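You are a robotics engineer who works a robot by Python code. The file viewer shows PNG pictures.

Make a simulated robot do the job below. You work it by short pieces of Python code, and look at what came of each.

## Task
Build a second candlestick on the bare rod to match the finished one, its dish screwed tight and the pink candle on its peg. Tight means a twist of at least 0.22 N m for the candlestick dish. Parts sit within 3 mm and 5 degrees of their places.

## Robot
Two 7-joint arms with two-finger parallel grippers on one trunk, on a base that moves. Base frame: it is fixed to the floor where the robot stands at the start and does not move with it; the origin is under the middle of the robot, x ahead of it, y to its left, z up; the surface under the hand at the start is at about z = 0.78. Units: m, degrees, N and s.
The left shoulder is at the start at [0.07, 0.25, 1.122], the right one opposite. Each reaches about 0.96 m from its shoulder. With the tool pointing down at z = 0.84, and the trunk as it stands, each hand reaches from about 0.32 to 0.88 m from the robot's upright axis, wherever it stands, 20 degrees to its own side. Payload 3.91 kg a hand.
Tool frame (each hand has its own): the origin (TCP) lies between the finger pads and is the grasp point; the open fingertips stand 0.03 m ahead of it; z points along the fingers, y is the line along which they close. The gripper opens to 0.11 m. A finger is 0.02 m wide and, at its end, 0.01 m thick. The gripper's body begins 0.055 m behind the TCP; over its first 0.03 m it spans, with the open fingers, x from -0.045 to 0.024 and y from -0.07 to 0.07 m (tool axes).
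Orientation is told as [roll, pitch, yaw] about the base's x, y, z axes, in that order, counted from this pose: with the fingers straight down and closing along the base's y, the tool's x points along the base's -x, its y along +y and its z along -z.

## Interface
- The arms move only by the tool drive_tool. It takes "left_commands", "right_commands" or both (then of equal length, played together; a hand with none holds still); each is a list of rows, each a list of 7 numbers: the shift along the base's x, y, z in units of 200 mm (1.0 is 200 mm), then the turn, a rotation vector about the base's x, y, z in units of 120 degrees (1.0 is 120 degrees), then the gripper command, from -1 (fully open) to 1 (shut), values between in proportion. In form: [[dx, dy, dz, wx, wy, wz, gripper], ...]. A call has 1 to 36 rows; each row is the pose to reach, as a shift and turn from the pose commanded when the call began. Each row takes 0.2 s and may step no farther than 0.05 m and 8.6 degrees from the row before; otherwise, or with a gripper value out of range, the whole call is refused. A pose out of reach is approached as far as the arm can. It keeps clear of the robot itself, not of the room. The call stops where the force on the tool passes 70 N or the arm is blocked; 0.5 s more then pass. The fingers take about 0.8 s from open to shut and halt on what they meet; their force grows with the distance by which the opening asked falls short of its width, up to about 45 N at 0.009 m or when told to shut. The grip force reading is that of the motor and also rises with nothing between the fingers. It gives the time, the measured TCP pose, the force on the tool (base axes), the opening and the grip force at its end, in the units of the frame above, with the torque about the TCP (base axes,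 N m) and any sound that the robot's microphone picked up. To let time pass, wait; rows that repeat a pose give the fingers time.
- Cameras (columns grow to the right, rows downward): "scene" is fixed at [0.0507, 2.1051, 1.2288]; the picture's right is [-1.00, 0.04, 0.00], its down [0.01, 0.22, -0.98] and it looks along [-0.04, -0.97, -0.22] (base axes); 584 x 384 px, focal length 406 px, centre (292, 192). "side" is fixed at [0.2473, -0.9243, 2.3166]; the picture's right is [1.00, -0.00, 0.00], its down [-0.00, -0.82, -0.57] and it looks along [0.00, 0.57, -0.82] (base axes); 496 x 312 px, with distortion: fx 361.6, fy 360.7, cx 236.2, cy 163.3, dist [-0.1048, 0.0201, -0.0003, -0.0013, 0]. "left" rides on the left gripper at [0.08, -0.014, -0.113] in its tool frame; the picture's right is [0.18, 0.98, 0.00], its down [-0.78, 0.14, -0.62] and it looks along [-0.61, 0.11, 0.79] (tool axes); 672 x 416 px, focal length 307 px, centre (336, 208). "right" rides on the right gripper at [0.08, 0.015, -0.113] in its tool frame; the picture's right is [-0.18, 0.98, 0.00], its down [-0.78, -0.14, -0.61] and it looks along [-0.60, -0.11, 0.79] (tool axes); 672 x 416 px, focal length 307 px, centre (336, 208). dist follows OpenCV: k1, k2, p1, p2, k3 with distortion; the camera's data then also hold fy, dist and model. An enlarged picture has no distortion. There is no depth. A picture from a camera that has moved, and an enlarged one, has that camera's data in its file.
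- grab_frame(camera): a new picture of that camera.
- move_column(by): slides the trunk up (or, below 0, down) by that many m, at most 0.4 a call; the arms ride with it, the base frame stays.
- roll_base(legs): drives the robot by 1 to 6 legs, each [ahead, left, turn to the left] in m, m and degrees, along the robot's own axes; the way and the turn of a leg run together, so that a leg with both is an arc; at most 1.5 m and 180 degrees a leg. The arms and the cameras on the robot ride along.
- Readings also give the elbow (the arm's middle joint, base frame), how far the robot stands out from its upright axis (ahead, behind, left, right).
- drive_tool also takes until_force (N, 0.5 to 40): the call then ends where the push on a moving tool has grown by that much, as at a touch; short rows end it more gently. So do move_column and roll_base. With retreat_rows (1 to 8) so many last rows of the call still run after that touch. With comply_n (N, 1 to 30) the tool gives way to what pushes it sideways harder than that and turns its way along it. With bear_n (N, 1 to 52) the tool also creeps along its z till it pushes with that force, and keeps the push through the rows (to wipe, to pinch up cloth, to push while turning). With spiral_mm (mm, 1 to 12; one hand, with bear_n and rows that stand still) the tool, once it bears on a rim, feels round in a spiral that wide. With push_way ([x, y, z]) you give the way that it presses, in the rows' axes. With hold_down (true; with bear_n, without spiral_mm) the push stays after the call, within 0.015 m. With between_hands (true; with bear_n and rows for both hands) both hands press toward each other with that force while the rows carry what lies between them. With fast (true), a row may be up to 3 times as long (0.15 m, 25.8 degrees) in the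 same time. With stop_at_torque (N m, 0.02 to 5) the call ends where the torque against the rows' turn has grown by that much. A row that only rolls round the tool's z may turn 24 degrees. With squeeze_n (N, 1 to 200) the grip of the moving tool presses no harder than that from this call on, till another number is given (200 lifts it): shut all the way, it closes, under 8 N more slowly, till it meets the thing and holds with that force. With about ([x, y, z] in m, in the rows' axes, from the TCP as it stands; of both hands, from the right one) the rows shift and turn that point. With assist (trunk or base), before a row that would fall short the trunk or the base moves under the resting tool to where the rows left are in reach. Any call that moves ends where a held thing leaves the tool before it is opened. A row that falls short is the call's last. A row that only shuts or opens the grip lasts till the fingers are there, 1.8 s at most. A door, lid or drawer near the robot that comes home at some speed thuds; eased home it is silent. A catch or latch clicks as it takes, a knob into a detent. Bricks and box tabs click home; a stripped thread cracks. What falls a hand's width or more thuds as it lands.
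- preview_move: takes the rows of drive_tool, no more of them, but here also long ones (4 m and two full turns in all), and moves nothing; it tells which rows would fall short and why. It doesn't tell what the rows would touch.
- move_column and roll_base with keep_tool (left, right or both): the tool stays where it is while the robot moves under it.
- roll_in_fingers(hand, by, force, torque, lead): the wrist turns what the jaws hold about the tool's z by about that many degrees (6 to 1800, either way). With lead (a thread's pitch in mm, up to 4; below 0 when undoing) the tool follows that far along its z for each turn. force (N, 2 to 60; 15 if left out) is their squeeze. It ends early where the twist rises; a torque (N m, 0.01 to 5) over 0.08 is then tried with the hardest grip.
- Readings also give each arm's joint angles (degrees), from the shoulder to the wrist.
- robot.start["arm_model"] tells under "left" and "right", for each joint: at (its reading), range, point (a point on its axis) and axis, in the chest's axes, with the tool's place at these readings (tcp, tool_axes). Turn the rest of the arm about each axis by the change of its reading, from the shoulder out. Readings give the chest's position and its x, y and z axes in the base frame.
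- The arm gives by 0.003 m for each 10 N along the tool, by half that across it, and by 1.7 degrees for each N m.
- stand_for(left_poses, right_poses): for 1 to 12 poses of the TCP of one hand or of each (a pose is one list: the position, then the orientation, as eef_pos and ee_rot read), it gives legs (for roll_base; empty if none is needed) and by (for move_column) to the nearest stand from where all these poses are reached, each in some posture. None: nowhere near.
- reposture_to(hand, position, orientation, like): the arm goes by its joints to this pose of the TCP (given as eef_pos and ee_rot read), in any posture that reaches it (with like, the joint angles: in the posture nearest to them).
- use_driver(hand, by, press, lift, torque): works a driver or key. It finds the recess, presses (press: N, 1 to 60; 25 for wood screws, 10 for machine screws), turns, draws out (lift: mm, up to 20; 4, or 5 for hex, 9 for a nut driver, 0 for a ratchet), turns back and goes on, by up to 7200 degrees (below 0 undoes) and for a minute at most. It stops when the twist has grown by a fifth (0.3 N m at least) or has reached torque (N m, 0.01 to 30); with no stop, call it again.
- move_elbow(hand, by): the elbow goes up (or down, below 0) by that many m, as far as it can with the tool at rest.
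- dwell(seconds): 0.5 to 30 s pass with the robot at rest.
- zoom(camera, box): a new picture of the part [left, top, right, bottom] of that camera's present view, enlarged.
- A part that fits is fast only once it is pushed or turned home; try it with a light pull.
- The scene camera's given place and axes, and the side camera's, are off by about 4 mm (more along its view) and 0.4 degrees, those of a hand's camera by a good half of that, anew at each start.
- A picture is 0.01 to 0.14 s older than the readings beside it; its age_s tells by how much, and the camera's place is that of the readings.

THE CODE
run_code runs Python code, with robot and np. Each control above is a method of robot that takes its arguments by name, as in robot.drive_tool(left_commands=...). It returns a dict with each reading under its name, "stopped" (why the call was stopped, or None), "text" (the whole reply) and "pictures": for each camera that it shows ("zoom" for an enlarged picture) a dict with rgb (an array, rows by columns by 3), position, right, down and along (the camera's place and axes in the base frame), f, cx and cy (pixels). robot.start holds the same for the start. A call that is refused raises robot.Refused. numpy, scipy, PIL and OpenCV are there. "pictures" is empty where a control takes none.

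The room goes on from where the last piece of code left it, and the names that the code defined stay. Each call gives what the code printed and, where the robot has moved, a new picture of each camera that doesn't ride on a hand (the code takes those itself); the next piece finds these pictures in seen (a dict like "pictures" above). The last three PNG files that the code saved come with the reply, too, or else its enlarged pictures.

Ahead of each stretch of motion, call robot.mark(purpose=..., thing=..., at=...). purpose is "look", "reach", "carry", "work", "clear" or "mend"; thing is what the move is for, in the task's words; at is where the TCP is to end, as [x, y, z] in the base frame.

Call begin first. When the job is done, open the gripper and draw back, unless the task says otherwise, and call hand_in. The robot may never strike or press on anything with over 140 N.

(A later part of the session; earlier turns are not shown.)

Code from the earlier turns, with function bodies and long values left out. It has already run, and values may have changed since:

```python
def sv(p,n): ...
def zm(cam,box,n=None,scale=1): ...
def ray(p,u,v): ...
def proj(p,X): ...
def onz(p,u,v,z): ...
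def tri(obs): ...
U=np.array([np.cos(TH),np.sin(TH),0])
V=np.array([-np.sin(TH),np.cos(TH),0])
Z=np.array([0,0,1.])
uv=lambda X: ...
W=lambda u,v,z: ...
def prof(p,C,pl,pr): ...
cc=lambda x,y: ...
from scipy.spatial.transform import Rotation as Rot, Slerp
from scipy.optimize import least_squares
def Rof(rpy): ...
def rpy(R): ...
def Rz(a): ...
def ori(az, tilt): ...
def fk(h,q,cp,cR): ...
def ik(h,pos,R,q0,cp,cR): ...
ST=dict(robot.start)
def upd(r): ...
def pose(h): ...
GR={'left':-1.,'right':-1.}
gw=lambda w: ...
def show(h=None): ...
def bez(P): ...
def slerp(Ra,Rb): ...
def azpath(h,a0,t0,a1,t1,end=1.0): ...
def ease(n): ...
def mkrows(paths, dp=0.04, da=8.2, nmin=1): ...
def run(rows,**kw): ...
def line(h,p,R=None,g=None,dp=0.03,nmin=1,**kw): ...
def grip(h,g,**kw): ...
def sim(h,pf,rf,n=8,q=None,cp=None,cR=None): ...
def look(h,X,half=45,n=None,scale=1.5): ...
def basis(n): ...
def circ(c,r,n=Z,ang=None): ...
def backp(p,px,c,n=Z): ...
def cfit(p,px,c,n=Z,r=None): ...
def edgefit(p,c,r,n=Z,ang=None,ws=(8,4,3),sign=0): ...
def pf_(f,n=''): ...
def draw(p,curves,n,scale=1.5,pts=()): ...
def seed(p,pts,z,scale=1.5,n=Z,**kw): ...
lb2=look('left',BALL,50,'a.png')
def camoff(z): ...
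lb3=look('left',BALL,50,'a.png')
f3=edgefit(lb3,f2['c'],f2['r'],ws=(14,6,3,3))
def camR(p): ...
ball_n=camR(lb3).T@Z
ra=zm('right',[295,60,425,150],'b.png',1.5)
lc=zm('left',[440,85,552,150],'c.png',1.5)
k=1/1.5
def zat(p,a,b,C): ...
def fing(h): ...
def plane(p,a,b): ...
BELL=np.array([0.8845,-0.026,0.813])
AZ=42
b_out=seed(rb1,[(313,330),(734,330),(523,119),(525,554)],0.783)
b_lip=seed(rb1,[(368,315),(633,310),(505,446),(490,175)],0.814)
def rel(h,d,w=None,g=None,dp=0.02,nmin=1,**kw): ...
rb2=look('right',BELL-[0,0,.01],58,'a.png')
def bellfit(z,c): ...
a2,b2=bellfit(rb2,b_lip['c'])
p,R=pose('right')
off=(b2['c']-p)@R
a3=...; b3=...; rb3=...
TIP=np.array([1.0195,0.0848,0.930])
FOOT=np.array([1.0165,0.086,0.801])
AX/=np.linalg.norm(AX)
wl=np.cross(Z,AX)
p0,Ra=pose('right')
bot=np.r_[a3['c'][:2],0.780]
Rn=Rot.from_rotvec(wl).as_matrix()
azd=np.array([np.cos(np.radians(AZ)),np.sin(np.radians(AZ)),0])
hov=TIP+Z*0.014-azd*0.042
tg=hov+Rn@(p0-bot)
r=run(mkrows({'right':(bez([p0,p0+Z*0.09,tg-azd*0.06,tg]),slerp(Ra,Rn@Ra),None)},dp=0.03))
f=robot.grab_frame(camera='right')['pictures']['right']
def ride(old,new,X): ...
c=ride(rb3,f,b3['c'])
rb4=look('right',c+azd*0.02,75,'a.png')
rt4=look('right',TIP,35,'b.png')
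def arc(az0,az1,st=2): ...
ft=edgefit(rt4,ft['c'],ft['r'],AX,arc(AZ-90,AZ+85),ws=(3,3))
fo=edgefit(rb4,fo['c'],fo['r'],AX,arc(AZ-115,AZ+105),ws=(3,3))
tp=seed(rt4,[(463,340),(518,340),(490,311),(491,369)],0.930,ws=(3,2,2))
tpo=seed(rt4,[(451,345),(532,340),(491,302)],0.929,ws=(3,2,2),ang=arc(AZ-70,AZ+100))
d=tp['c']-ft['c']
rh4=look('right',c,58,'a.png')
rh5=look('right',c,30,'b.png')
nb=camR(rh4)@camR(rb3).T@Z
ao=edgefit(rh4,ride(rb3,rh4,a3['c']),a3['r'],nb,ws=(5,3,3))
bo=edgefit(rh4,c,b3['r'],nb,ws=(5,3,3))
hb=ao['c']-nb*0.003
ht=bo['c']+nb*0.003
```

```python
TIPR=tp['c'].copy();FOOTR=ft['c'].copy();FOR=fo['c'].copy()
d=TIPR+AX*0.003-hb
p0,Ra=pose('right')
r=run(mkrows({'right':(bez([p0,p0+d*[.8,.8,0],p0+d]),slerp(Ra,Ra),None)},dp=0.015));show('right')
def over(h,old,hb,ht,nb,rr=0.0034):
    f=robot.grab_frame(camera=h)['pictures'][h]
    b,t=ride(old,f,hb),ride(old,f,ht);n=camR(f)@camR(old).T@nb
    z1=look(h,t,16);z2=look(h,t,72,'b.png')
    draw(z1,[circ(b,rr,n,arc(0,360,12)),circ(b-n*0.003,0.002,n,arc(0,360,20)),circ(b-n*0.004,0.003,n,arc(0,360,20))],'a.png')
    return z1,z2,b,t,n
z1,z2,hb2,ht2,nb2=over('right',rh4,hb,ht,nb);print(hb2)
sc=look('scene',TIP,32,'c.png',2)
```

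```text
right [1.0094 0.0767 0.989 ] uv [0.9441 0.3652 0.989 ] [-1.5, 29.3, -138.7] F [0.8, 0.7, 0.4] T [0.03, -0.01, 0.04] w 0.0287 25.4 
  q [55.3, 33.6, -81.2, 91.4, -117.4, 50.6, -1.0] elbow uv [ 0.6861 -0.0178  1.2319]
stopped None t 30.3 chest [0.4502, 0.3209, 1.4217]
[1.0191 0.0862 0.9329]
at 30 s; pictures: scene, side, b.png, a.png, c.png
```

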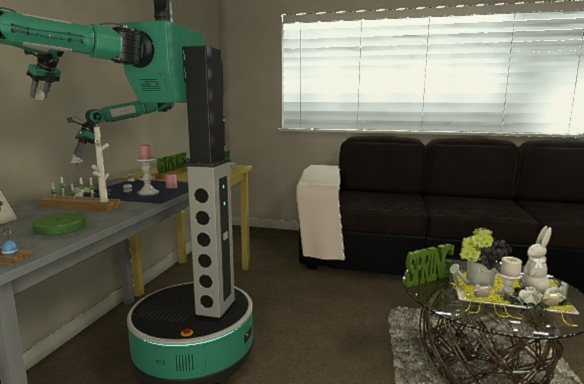

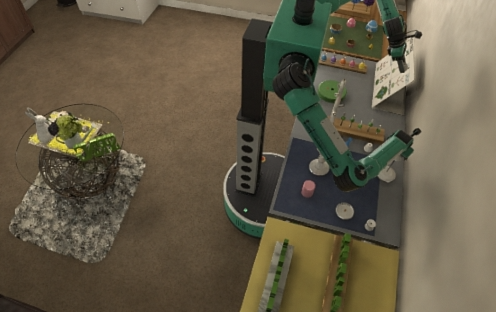

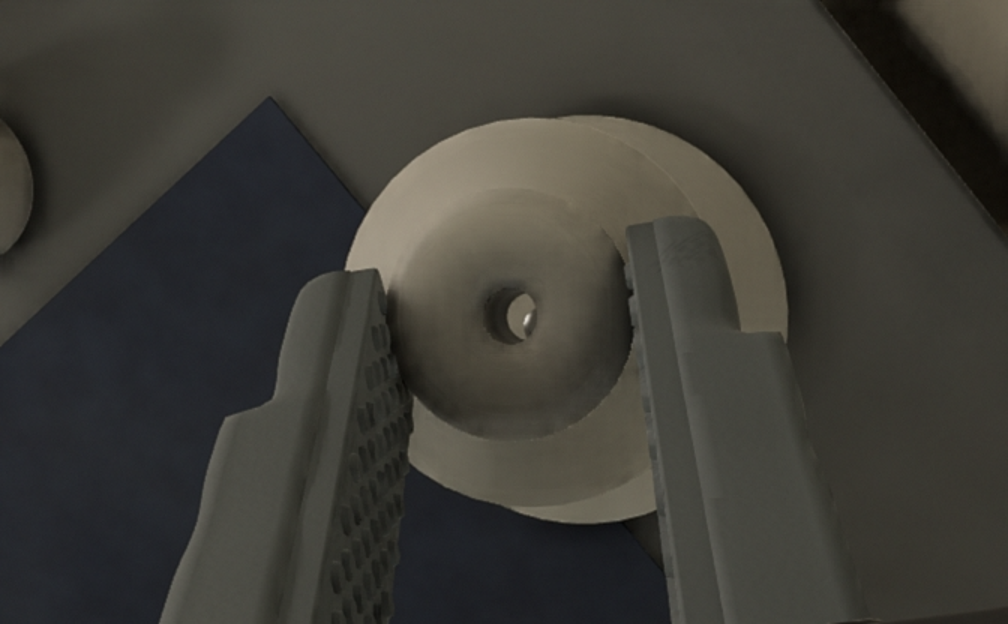

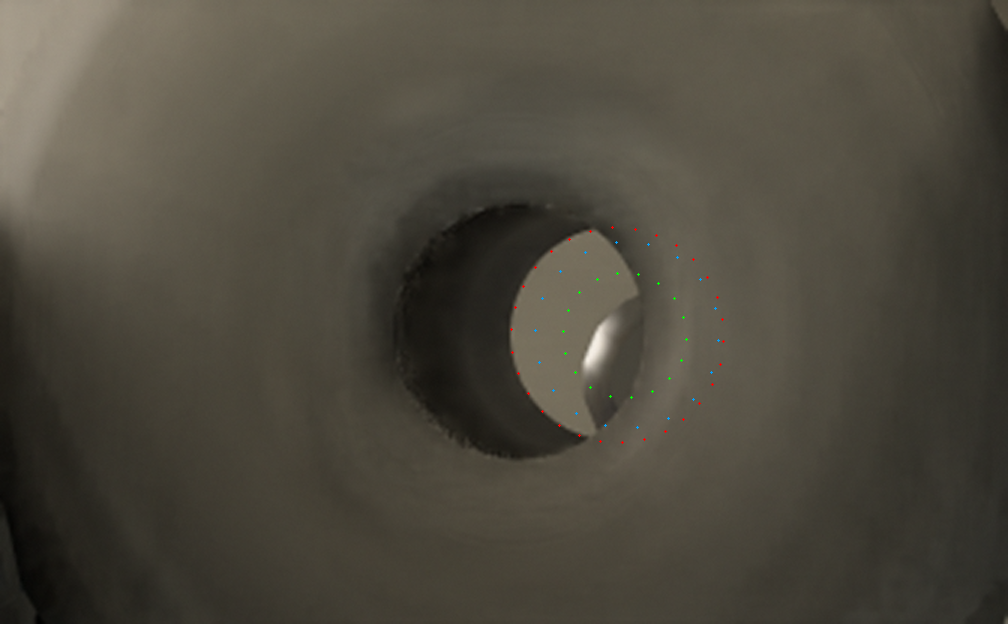

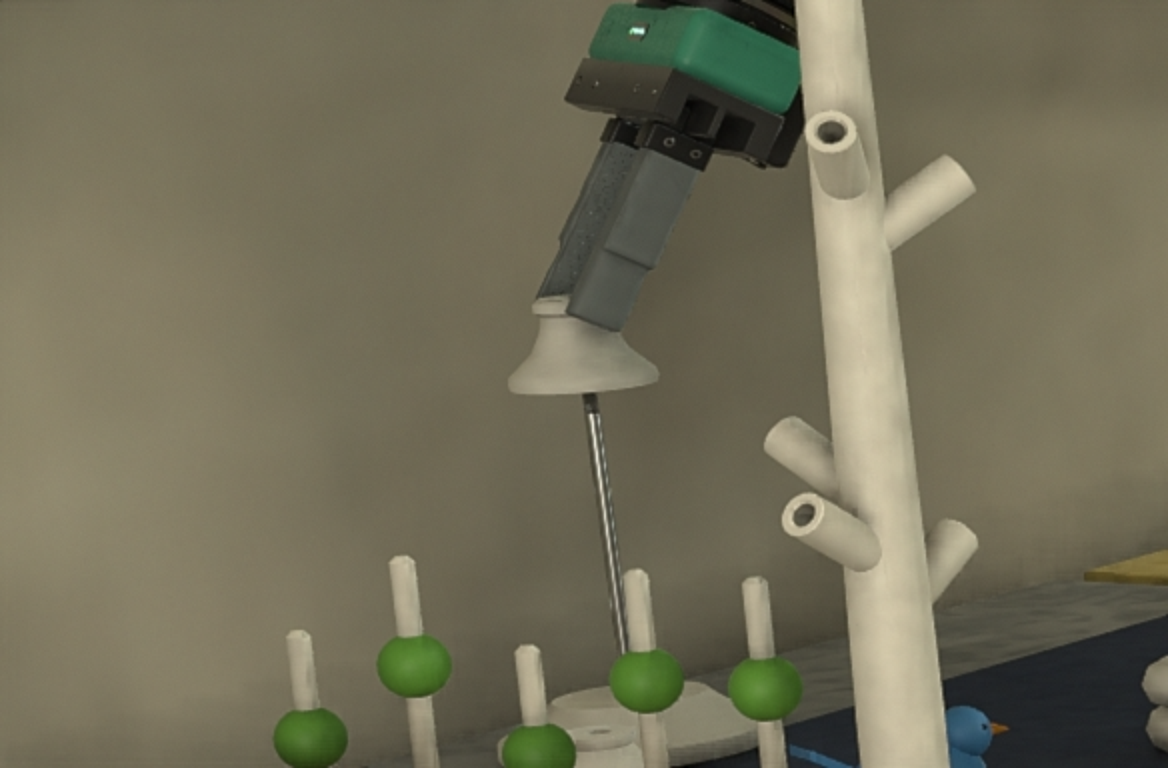

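```python
def tiperr(z,pts,b,n,gap=0.004,r=0.00303):
    c,_,res=cfit(z,np.array(pts)*k,b-n*gap,n)
    X=backp(z,np.array(pts)*k,b-n*gap,n);a_,b_,_=basis(n)
    s=least_squares(lambda x:(np.linalg.norm(X-(c+a_*x[0]+b_*x[1]),axis=1)-r)*1000,[0,0],x_scale=1e-3)
    return c+a_*s.x[0]+b_*s.x[1]-(b-n*gap)
e=tiperr(z1,[(637,296),(615,306),(598,326),(583,375),(586,405),(596,430)],hb2,nb2);print('err mm',e*1000)
fo2=edgefit(z2,FOR,fo['r'],AX,np.r_[arc(AZ-95,AZ-15),arc(AZ+155,AZ+185)],ws=(6,3,3));pf_(fo2);print('by foot',(TIPR+fo2['c']-FOR-hb2)*1000)
r=rel('right',e);show('right')
z1,z2,hb2,ht2,nb2=over('right',rh4,hb,ht,nb);print(hb2)
```

```text
err mm [-0.3304 -2.1169 -0.008 ]
 [1.0153 0.0845 0.7859] d=102.06 (55, 0.053)
by foot [-0.2066 -1.9715 -2.9144]
right [1.0094 0.0741 0.9885] uv [0.9449 0.3627 0.9885] [-1.5, 29.3, -138.7] F [-0.4, -0.3, 0.1] T [0.02, -0.01, 0.01] w 0.0287 25.9 
  q [55.4, 33.8, -81.1, 91.4, -117.2, 50.6, -1.3] elbow uv [ 0.6856 -0.0174  1.2293]
stopped None t 30.7 chest [0.4502, 0.3209, 1.4217]
[1.0195 0.085  0.9327]
at 31 s; pictures: scene, side, b.png, a.png
```

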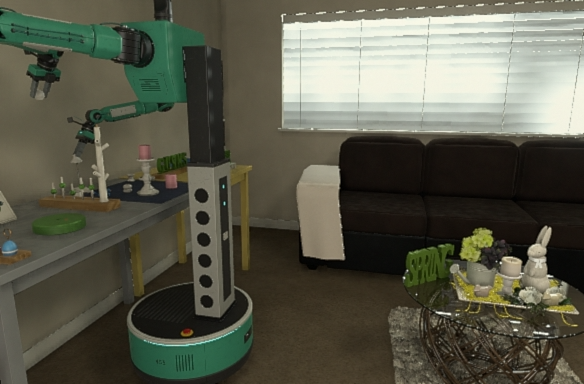

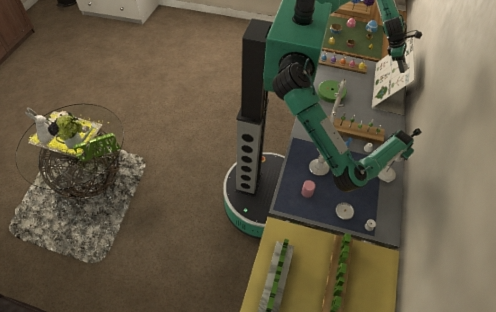

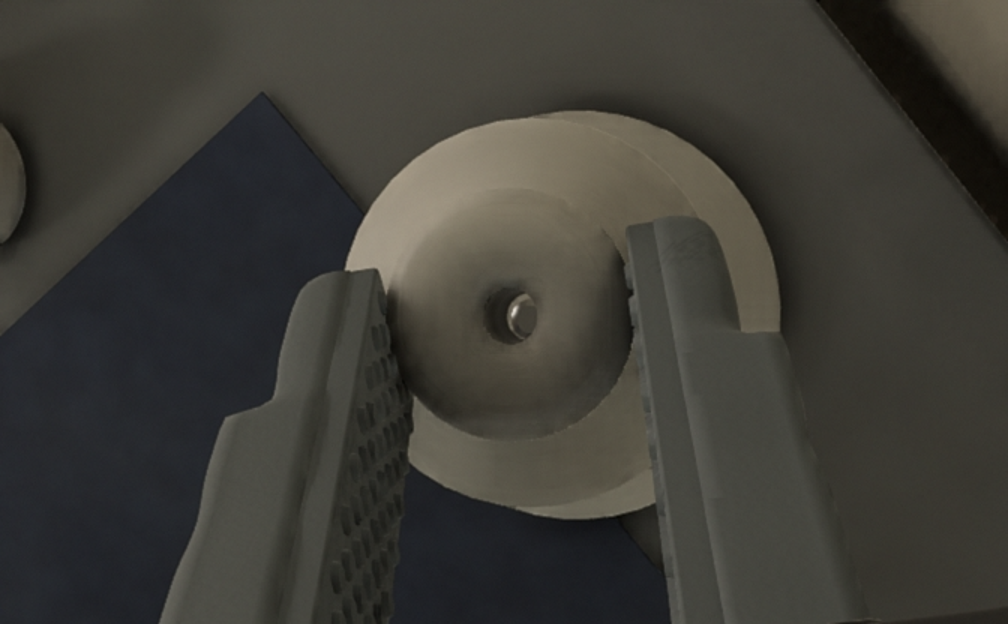

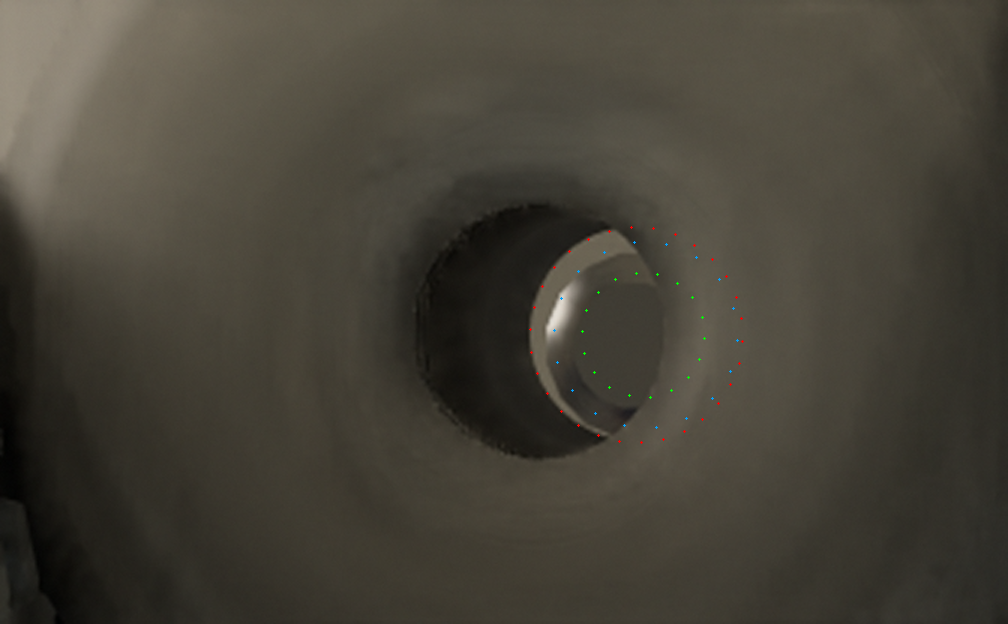

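```python
AX=np.array([np.radians(1.42),np.radians(-0.3),1]);AX/=np.linalg.norm(AX)
def slide(h,d,step=0.005,first=None,**kw):
    d=np.array(d,float);n=max(1,int(np.ceil(np.linalg.norm(d)/step)));e=np.zeros(3) if first is None else np.array(first)
    return run({h+'_commands':[[*map(float,(e+d*(i+1)/n)/0.2),0,0,0,GR[h]] for i in range(n)]},**kw)
r=slide('right',-AX*0.045,first=-azd*0.0002,until_force=4);show('right')
z1,z2,hb2,ht2,nb2=over('right',rh4,hb,ht,nb);print(hb2)
sc=look('scene',TIP,32,'c.png',2)
```

```text
right [1.0077 0.0733 0.9418] uv [0.9435 0.3614 0.9418] [-1.5, 29.3, -138.7] F [0.8, 0.2, -0.7] T [0.03, 0.0, 0.0] w 0.0287 26.0 
  q [52.2, 32.0, -82.0, 86.5, -118.4, 46.6, -3.8] elbow uv [ 0.6792 -0.0083  1.2134]
stopped None t 32.9 chest [0.4502, 0.321, 1.4217]
[1.0162 0.0838 0.8873]
at 33 s; pictures: scene, side, b.png, a.png, c.png
```

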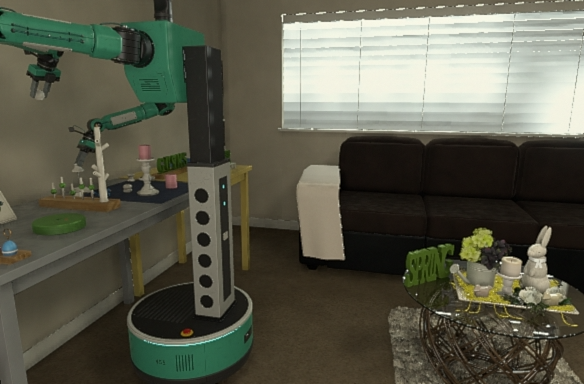

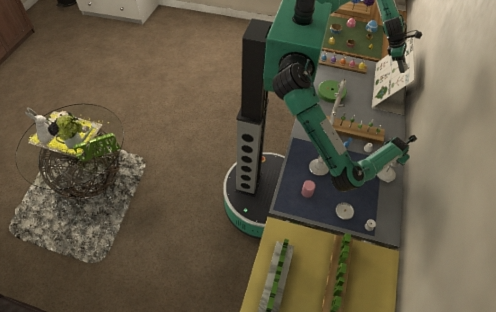

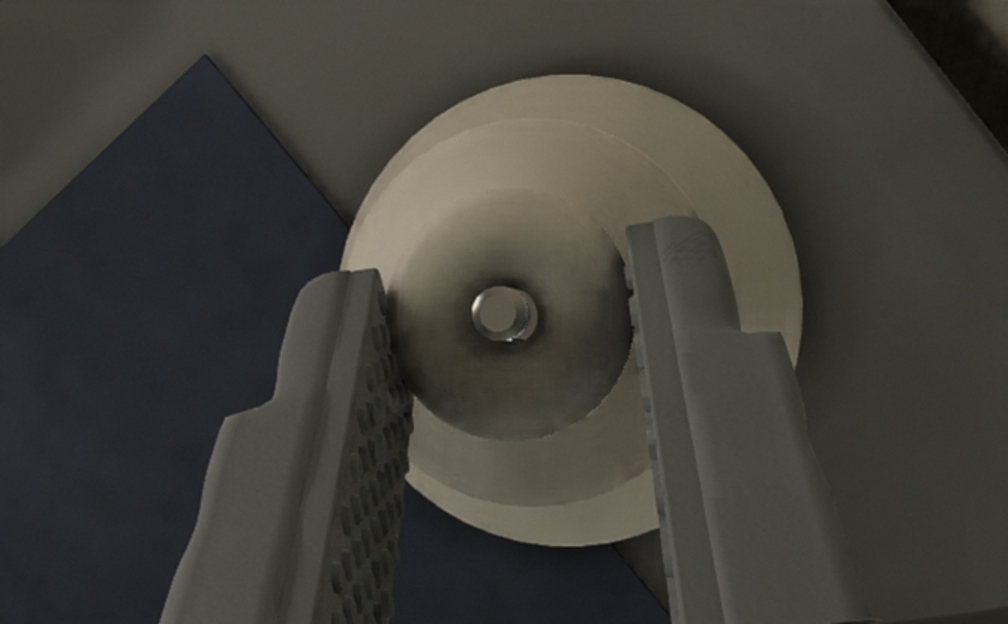

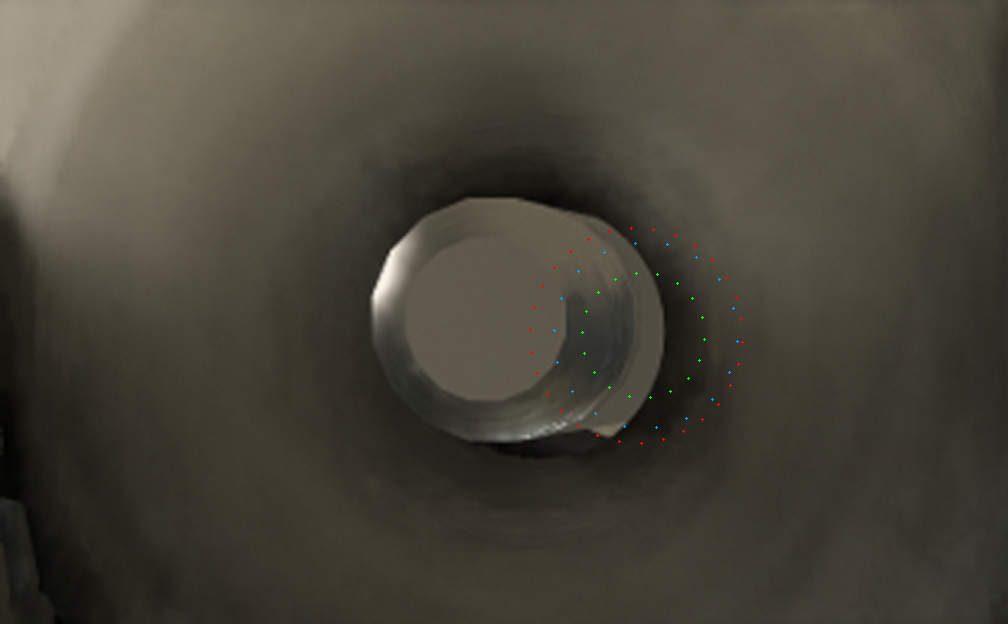

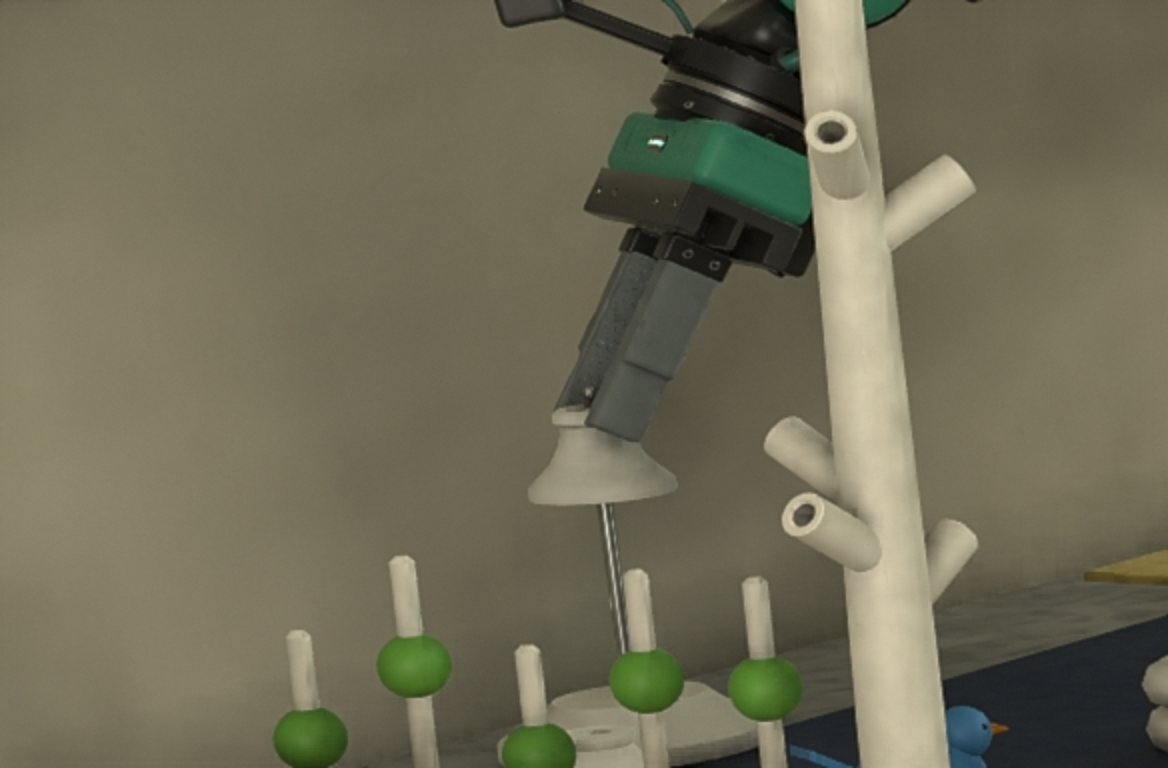

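```python
r=slide('right',-AX*0.089,first=np.array([0,0.0003,0]),until_force=4);show('right')
z1,z2,hb2,ht2,nb2=over('right',rh4,hb,ht,nb);print(hb2)
lv=look('left',FOOT+[0,0,0.04],42,'a.png')
sc=look('scene',TIP-[0,0,.03],32,'c.png',2)
```

```text
right [1.0042 0.0751 0.859 ] uv [0.9396 0.3621 0.859 ] [-1.5, 29.3, -138.7] F [0.2, 0.3, 0.2] T [0.04, -0.06, -0.01] w 0.0287 25.8 
  q [46.8, 27.4, -83.2, 75.0, -118.2, 38.9, -10.2] elbow uv [0.6723 0.0202 1.1755]
stopped stopped in row 18 (right hand): the force on the tool changed by as much as was asked; the commanded pose now lies on the row's line, as far along as the tool got t 37.2 chest [0.4502, 0.3209, 1.4217]
[1.0142 0.0862 0.8031]
at 37 s; pictures: scene, side, b.png, a.png, c.png
```

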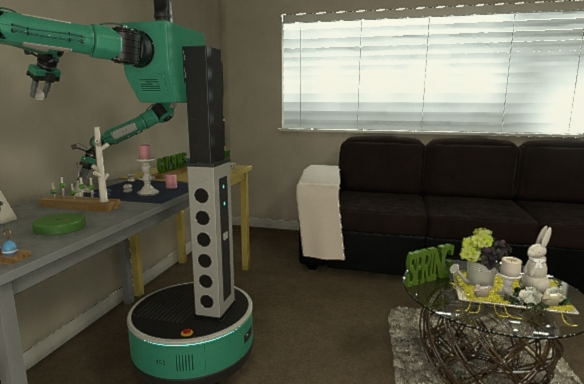

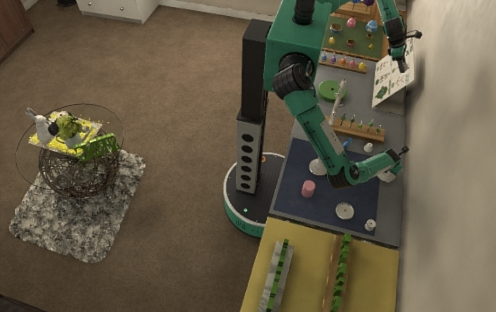

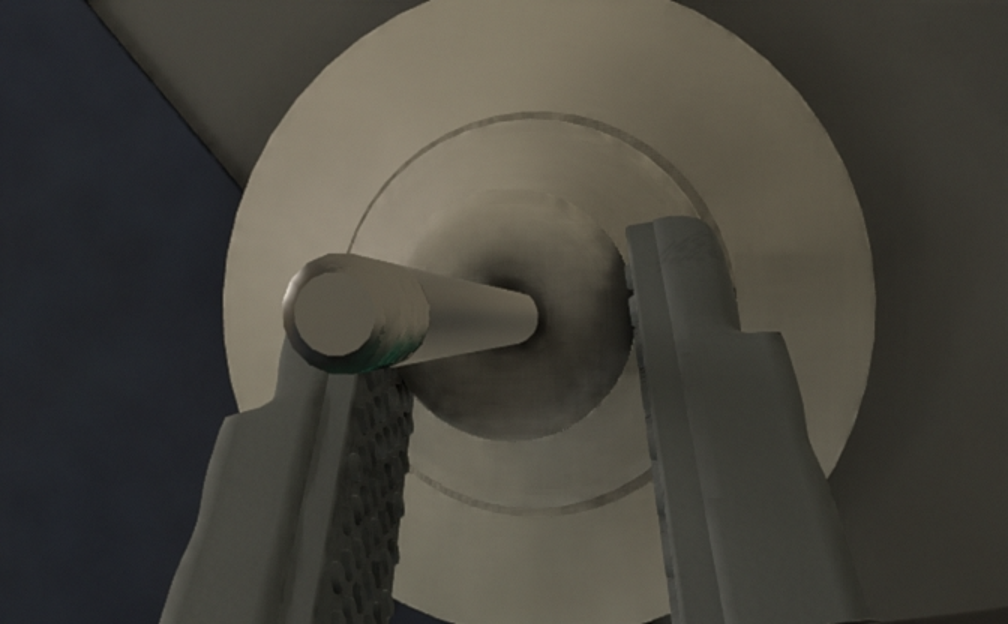

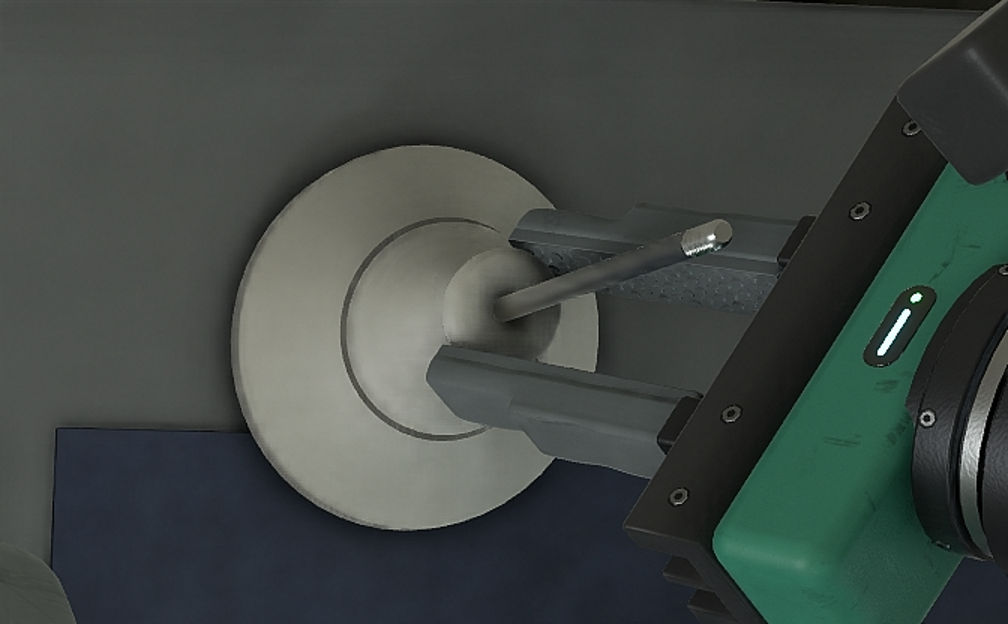

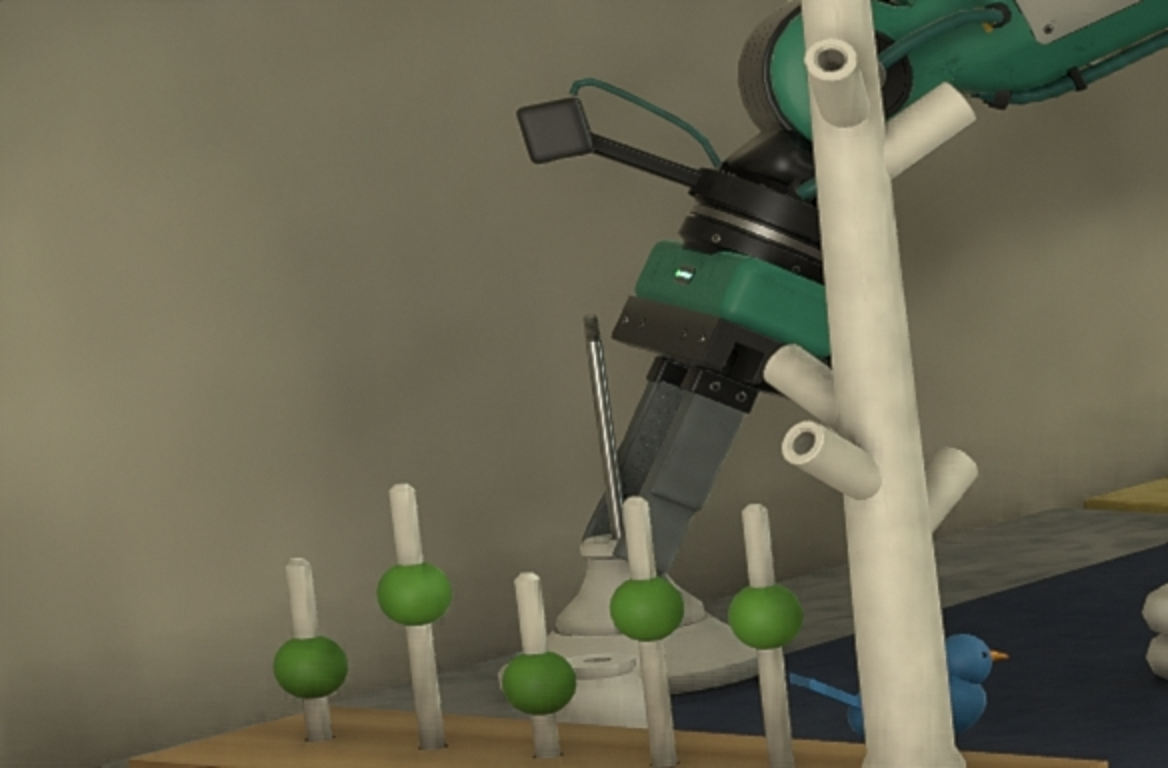

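```python
cp=np.array(ST['chest position']);cR=np.array(ST['chest axes']).T
TREE=W(0.621,0.611,1.133)
def segd(a,b,p):
    best=9
    for t in np.linspace(0,1,30):
        x=a+(b-a)*t;best=min(best,np.linalg.norm(np.r_[x[:2]-p[:2],max(0,x[2]-p[2])]))
    return best
def chain(h,q,poses,pr=True):
    P,R=fk(h,q,cp,cR);p=P[-1];tot=0
    for name,p1,R1 in poses:
        rf=slerp(R,R1);q0=q.copy();m6=999;td=9
        for s in np.linspace(0,1,6)[1:]:
            q,e=ik(h,p+(p1-p)*s,rf(s),q,cp,cR);P,_=fk(h,q,cp,cR);m6=min(m6,abs(q[5]))
            td=min(td,segd(P[1],P[3],TREE),segd(P[3],P[5],TREE),segd(P[5],P[7],TREE))
        if pr: print(' ',h,name,q.round(0),round(e,1),'el',uv(P[3]).round(2),'wr',uv(P[5]).round(2),'tree',round(td,2),'min j6',round(m6))
        p,R=p1,R1
    return q
URN=np.array([0.953,0.244,0.788])
def hoframes(H,maz,mel,sa):
    m=np.cos(np.radians(mel))*(Rz(maz)@-V)+np.sin(np.radians(mel))*Z
    s0=np.cross(Z,m);s0/=np.linalg.norm(s0);s1=np.cross(m,s0)
    s=np.cos(np.radians(sa))*s0+np.sin(np.radians(sa))*s1
    c3,s3=np.cos(np.radians(30)),.5
    zR=-m*c3+s*s3;xR=s*c3+m*s3;RR=np.c_[xR,np.cross(zR,xR),zR]
    xL=-np.cross(m,s);RL=np.c_[xL,np.cross(m,xL),m]
    return m,s,RL,RR
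qL=np.array(ST['left_joint angles']);qR=np.array(ST['right_joint angles'])
for az in(-24,-10,10):
    Rq=ori(az,30);q1=chain('left',qL,[('over %d'%az,TIP+Z*0.03-Rq[:,2]*.021,Rq),('down',FOOT+Z*0.057-Rq[:,2]*.021,Rq)])
q2=chain('left',q1,[('urn',URN+Z*0.023,ori(73,0))])
for H,maz,mel,sa in [(W(.85,.40,1.2),0,0,0),(W(.85,.40,1.15),0,0,0),(W(.85,.4,1.2),20,0,0),(W(.85,.4,1.2),15,15,0)]:
    m,s,RL,RR=hoframes(H,maz,mel,sa);print(uv(H),maz,mel,sa,uv(s),uv(RL[:,0]))
    chain('left',q2,[('up',URN+Z*0.2,ori(73,0)),('ho',H-m*0.023,RL)])
    chain('right',qR,[('ho',H-RR[:,2]*0.021,RR)])
```

```text
left over -24 [  70.    8. -106.   83.   39.  -64.  -93.] 0.0 el [0.78 0.73 1.28] wr [0.85 0.39 1.14] tree 0.2 min j6 64
  left down [  61.    4. -110.   70.   33.  -55.  -92.] 0.0 el [0.75 0.7  1.22] wr [0.84 0.39 1.04] tree 0.16 min j6 55
  left over -10 [  69.    5. -106.   80.   40.  -72.  -82.] 0.0 el [0.77 0.7  1.27] wr [0.85 0.36 1.14] tree 0.2 min j6 72
  left down [  61.    1. -109.   66.   34.  -63.  -81.] 0.0 el [0.75 0.67 1.22] wr [0.84 0.36 1.04] tree 0.15 min j6 63
  left over 10 [  68.   -0. -104.   73.   43.  -81.  -67.] 0.0 el [0.77 0.67 1.27] wr [0.86 0.33 1.14] tree 0.19 min j6 79
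  left down [  60.   -5. -108.   59.   38.  -72.  -67.] 0.0 el [0.74 0.64 1.22] wr [0.85 0.33 1.04] tree 0.14 min j6 72
  left urn [ 45.  20. -88.  76.  51. -68. -27.] 0.0 el [0.68 0.8  1.15] wr [0.84 0.51 1.  ] tree 0.14 min j6 68
[0.85 0.4  1.2 ] 0 0 0 [ 1. -0.  0.] [ 0.  0. -1.]
  left up [ 56.  27. -83.  99.  58. -86. -19.] 0.0 el [0.71 0.85 1.22] wr [0.84 0.51 1.18] tree 0.15 min j6 72
  left ho [ 28.  27. -40. 104. 113. -48. -67.] 0.0 el [0.59 0.86 1.11] wr [0.85 0.61 1.2 ] tree 0.16 min j6 48
  right ho [ 42.  52. -72. 122. -59.  -8.  24.] 0.0 el [ 0.59 -0.12  1.23] wr [0.74 0.22 1.2 ] tree 0.32 min j6 8
[0.85 0.4  1.15] 0 0 0 [ 1. -0.  0.] [ 0.  0. -1.]
  left up [ 56.  27. -83.  99.  58. -86. -19.] 0.0 el [0.71 0.85 1.22] wr [0.84 0.51 1.18] tree 0.15 min j6 72
  left ho [ 24.  25. -41. 100. 115. -50. -75.] 0.0 el [0.57 0.85 1.09] wr [0.85 0.61 1.15] tree 0.15 min j6 48
  right ho [ 23.  45. -55. 117. -64.   3.  18.] 0.0 el [ 0.53 -0.09  1.16] wr [0.74 0.22 1.15] tree 0.32 min j6 3
[0.85 0.4  1.2 ] 20 0 0 [0.9397 0.342  0.    ] [ 0.  0. -1.]
  left up [ 56.  27. -83.  99.  58. -86. -19.] 0.0 el [0.71 0.85 1.22] wr [0.84 0.51 1.18] tree 0.15 min j6 72
  left ho [ 29.  35. -52. 116.  87. -17. -41.] 0.0 el [0.58 0.9  1.13] wr [0.78 0.6  1.2 ] tree 0.13 min j6 17
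  right ho [ 30.  44. -49. 112. -50.  30.  13.] 0.0 el [ 0.57 -0.08  1.17] wr [0.81 0.19 1.2 ] tree 0.33 min j6 30
[0.85 0.4  1.2 ] 15 15 0 [0.9659 0.2588 0.    ] [ 0.067  -0.25   -0.9659]
  left up [ 56.  27. -83.  99.  58. -86. -19.] 0.0 el [0.71 0.85 1.22] wr [0.84 0.51 1.18] tree 0.15 min j6 72
  left ho [ 13.  19. -32. 107. 116. -37. -81.] 0.0 el [0.5  0.81 1.05] wr [0.8  0.6  1.14] tree 0.09 min j6 32
  right ho [ 42.  50. -60. 119. -81.  23.  42.] 0.0 el [ 0.59 -0.11  1.23] wr [0.79 0.2  1.25] tree 0.33 min j6 23
at 37 s; pictures: none, as the robot has not moved
```

```python
Rq=ori(-24,30);q1=chain('left',qL,[('over',TIP+Z*0.03-Rq[:,2]*.021,Rq),('down',FOOT+Z*0.057-Rq[:,2]*.021,Rq)],False)
for az in(-17,20,45,73):
    chain('left',q1,[('urn %d'%az,URN+Z*0.023,ori(az,0))])
q2=chain('left',q1,[('urn',URN+Z*0.023,ori(73,0)),('up',URN+Z*0.2,ori(73,0))],False)
for H,maz,mel,sa in [(W(.85,.40,1.22),8,0,-45),(W(.85,.40,1.22),8,0,-25),(W(.85,.36,1.22),12,0,-20),(W(.85,.36,1.22),12,0,20),(W(.87,.38,1.2),12,-10,0),(W(.87,.38,1.22),12,0,0)]:
    m,s,RL,RR=hoframes(H,maz,mel,sa);print(uv(H),maz,mel,sa,uv(s),uv(RL[:,0]))
    chain('left',q2,[('ho',H-m*0.023,RL)])
    chain('right',qR,[('wait',H-RR[:,2]*0.09,RR),('ho',H-RR[:,2]*0.021,RR)])
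```

```text
left urn -17 [  57.   18. -108.   76.   62.  -57. -109.] 0.0 el [0.72 0.79 1.21] wr [0.84 0.51 1.  ] tree 0.16 min j6 56
  left urn 20 [ 52.  19. -99.  76.  57. -63. -76.] 0.0 el [0.7  0.8  1.18] wr [0.84 0.51 1.  ] tree 0.15 min j6 58
  left urn 45 [ 47.  20. -92.  76.  53. -66. -54.] 0.0 el [0.68 0.8  1.16] wr [0.84 0.51 1.  ] tree 0.14 min j6 60
  left urn 73 [ 43.  19. -84.  76.  48. -70. -29.] 0.0 el [0.66 0.8  1.14] wr [0.84 0.51 1.  ] tree 0.13 min j6 62
[0.85 0.4  1.22] 8 0 -45 [ 0.7002  0.0984 -0.7071] [-0.7002 -0.0984 -0.7071]
  left ho [ 24.  26. -37. 111. 100. -42. -11.] 0.0 el [0.57 0.85 1.09] wr [0.82 0.61 1.22] tree 0.14 min j6 42
  right wait [ 50.  61. -61. 124. -74.  31.  93.] 0.0 el [ 0.57 -0.16  1.3 ] wr [0.79 0.15 1.32] tree 0.37 min j6 31
  right ho [ 53.  52. -67. 121. -88.  28. 105.] 0.0 el [ 0.62 -0.11  1.27] wr [0.8  0.21 1.29] tree 0.33 min j6 28
[0.85 0.4  1.22] 8 0 -25 [ 0.8975  0.1261 -0.4226] [-0.4185 -0.0588 -0.9063]
  left ho [ 24.  26. -38. 111. 101. -41. -31.] 0.0 el [0.57 0.85 1.1 ] wr [0.82 0.61 1.22] tree 0.14 min j6 41
  right wait [ 44.  64. -62. 126. -69.  17.  66.] 0.0 el [ 0.55 -0.16  1.29] wr [0.76 0.14 1.28] tree 0.36 min j6 17
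  right ho [ 52.  54. -72. 122. -93.  13.  89.] 0.0 el [ 0.61 -0.12  1.27] wr [0.78 0.21 1.26] tree 0.33 min j6 13
[0.85 0.36 1.22] 12 0 -20 [ 0.9192  0.1954 -0.342 ] [-0.3345 -0.0711 -0.9397]
  left ho [ 26.  23. -42. 112.  90. -35. -27.] 0.0 el [0.58 0.83 1.09] wr [0.81 0.57 1.22] tree 0.12 min j6 35
  right wait [ 34.  66. -51. 122. -45.  26.  36.] 0.0 el [ 0.52 -0.17  1.28] wr [0.77 0.1  1.27] tree 0.39 min j6 26
  right ho [ 45.  57. -63. 120. -57.  19.  47.] 0.0 el [ 0.57 -0.14  1.27] wr [0.79 0.16 1.26] tree 0.36 min j6 19
[0.85 0.36 1.22] 12 0 20 [0.9192 0.1954 0.342 ] [ 0.3345  0.0711 -0.9397]
  left ho [ 29.  26. -47. 112.  93. -30. -67.] 0.0 el [0.59 0.85 1.11] wr [0.81 0.57 1.22] tree 0.13 min j6 30
  right wait [  9.  50. -28. 114. -30.  37. -25.] 0.0 el [ 0.47 -0.11  1.16] wr [0.77 0.1  1.17] tree 0.39 min j6 37
  right ho [ 19.  45. -38. 114. -37.  29. -20.] 0.0 el [ 0.52 -0.08  1.15] wr [0.79 0.16 1.18] tree 0.36 min j6 29
[0.87 0.38 1.2 ] 12 -10 0 [0.9781 0.2079 0.    ] [-0.0361  0.1699 -0.9848]
  left ho [ 33.  28. -47. 110.  86. -38. -38.] 0.0 el [0.61 0.86 1.13] wr [0.83 0.59 1.24] tree 0.16 min j6 38
  right wait [ 13.  48. -34. 112. -31.  33.  -4.] 0.0 el [ 0.48 -0.1   1.16] wr [0.78 0.12 1.16] tree 0.39 min j6 33
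  right ho [ 22.  42. -43. 110. -37.  26.   1.] 0.0 el [ 0.53 -0.07  1.14] wr [0.8  0.18 1.17] tree 0.35 min j6 26
[0.87 0.38 1.22] 12 0 0 [0.9781 0.2079 0.    ] [ 0.  0. -1.]
  left ho [ 27.  25. -41. 109.  96. -36. -52.] 0.0 el [0.58 0.84 1.1 ] wr [0.83 0.59 1.22] tree 0.14 min j6 36
  right wait [ 22.  56. -40. 117. -40.  27.   7.] 0.0 el [ 0.51 -0.14  1.21] wr [0.78 0.11 1.22] tree 0.39 min j6 27
  right ho [ 33.  49. -52. 115. -48.  20.  14.] 0.0 el [ 0.57 -0.1   1.2 ] wr [0.8  0.18 1.22] tree 0.36 min j6 20
at 37 s; pictures: none, as the robot has not moved
```

```python
HO=W(.87,.38,1.2);m,s,RL,RR=hoframes(HO,12,-12,0)
p0,Ra=pose('right');wait=W(0.83,0.15,1.04)
robot.mark(purpose='clear',thing='bell bead',at=list(map(float,wait)))
r=grip('right',gw(0.05))
rows=mkrows({'right':(bez([p0,p0-Ra[:,2]*0.12,wait]),lambda t:slerp(Ra,RR)(0.3*t*t),gw(0.068))})
r=run(rows);show('right')
DLC=camR(lb2).T@np.array([-0.0005,-0.0030,-0.0045])
_zm=zm
def zm(cam,box,n=None,scale=1):
    z=_zm(cam,box,n,scale)
    if cam=='left': z['position']=z['position']+camR(z)@DLC
    return z
def frame(h):
    z=robot.grab_frame(camera=h)['pictures'][h]
    if h=='left': z['position']=z['position']+camR(z)@DLC
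    return z
def look(h,X,half=45,n=None,scale=1.5):
    f=frame(h)
    c=proj(f,X); H,Wd=f['rgb'].shape[:2]; hx=half*Wd/H
    x0=int(np.clip(c[0]-hx,0,Wd-2*hx)); y0=int(np.clip(c[1]-half,0,H-2*half))
    z=zm(h,[x0,y0,int(x0+2*hx),int(y0+2*half)],n,scale)
    if h in('left','right'): z['pose']=pose(h); z['hand']=h
    z['full']=f
    return z
def over(h,old,hb,ht,nb,rr=0.0034):
    f=frame(h)
    b,t=ride(old,f,hb),ride(old,f,ht);n=camR(f)@camR(old).T@nb
    z1=look(h,t,16);z2=look(h,t,72,'b.png')
    draw(z1,[circ(b,rr,n,arc(0,360,12)),circ(b-n*0.003,0.002,n,arc(0,360,20)),circ(b-n*0.004,0.003,n,arc(0,360,20))],'a.png')
    return z1,z2,b,t,n
lb3c=dict(lb3);lb3c['position']=lb3['position']+camR(lb3)@DLC
bt=onz(lb3c,*proj(lb3,f3['c']),0.818)
f=frame('left');t_=ride(lb3c,f,bt);n_=camR(f)@ball_n;b_=t_-n_*0.038
z=look('left',t_,50)
g1_=edgefit(z,t_,0.013,n_,ws=(5,3,3));pf_(g1_);print(t_)
g2_=edgefit(z,t_-n_*.019,0.021,n_,ws=(5,3,3));pf_(g2_);print(t_-n_*.019,np.degrees(n_))
draw(z,[circ(b_,0.0034,n_,arc(0,360,12)),circ(t_,0.0034,n_,arc(0,360,12))],'c.png')
p0,Ra=pose('left');Rn=Rot.from_rotvec(np.cross(n_,AX)).as_matrix()
azl=Rz(-24.6)@[1,0,0]
tg=TIP+Z*0.014-azl*0.036+Rn@(p0-b_)
rows=mkrows({'left':(bez([p0,tg+Z*0.12,tg]),slerp(Ra,Rn@Ra),None)})
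pv=robot.preview_move(**rows);print(pv['text'])
if pv['text']=='every row is in reach' and not r['stopped']:
    robot.mark(purpose='carry',thing='ball bead',at=list(map(float,FOOT+AX*0.039+Rn@(p0-b_))))
    r=run(rows);show('left')
    f=frame('left');t_=ride(lb3c,f,bt)
    lt1=look('left',t_+azl*0.02,75,'a.png');lt2=look('left',TIP,35,'b.png')
```

```text
right [ 0.8367 -0.0987  1.0379] uv [0.8295 0.1473 1.0379] [-37.4, 33.8, -168.8] F [0.9, 0.2, 0.7] T [0.01, 0.03, -0.03] w 0.0665 0.1 
  q [37.9, 68.2, -65.6, 102.8, -62.9, 45.2, -34.1] elbow uv [ 0.5147 -0.1791  1.299 ]
stopped None t 40.7 chest [0.4494, 0.3199, 1.4228]
 [1.0103 0.3587 1.2694] d=25.98 (119, 0.027)
[1.0103 0.3587 1.2694]
 [1.0102 0.3586 1.2504] d=42.09 (110, 0.073)
[1.0103 0.3587 1.2504] [ 0.1324 -0.0958 57.2947]
every row is in reach
left [0.9784 0.1077 0.9822] uv [0.9055 0.3859 0.9822] [0.9, 29.0, 155.7] F [0.3, 0.4, -0.1] T [-0.02, 0.01, 0.03] w 0.0401 21.1 
  q [70.5, 10.9, -108.0, 91.3, 37.8, -66.4, -88.8] elbow uv [0.7684 0.7454 1.2832]
stopped None t 44.9 chest [0.4492, 0.3192, 1.4234]
at 45 s; pictures: scene, side, c.png, a.png, b.png
```

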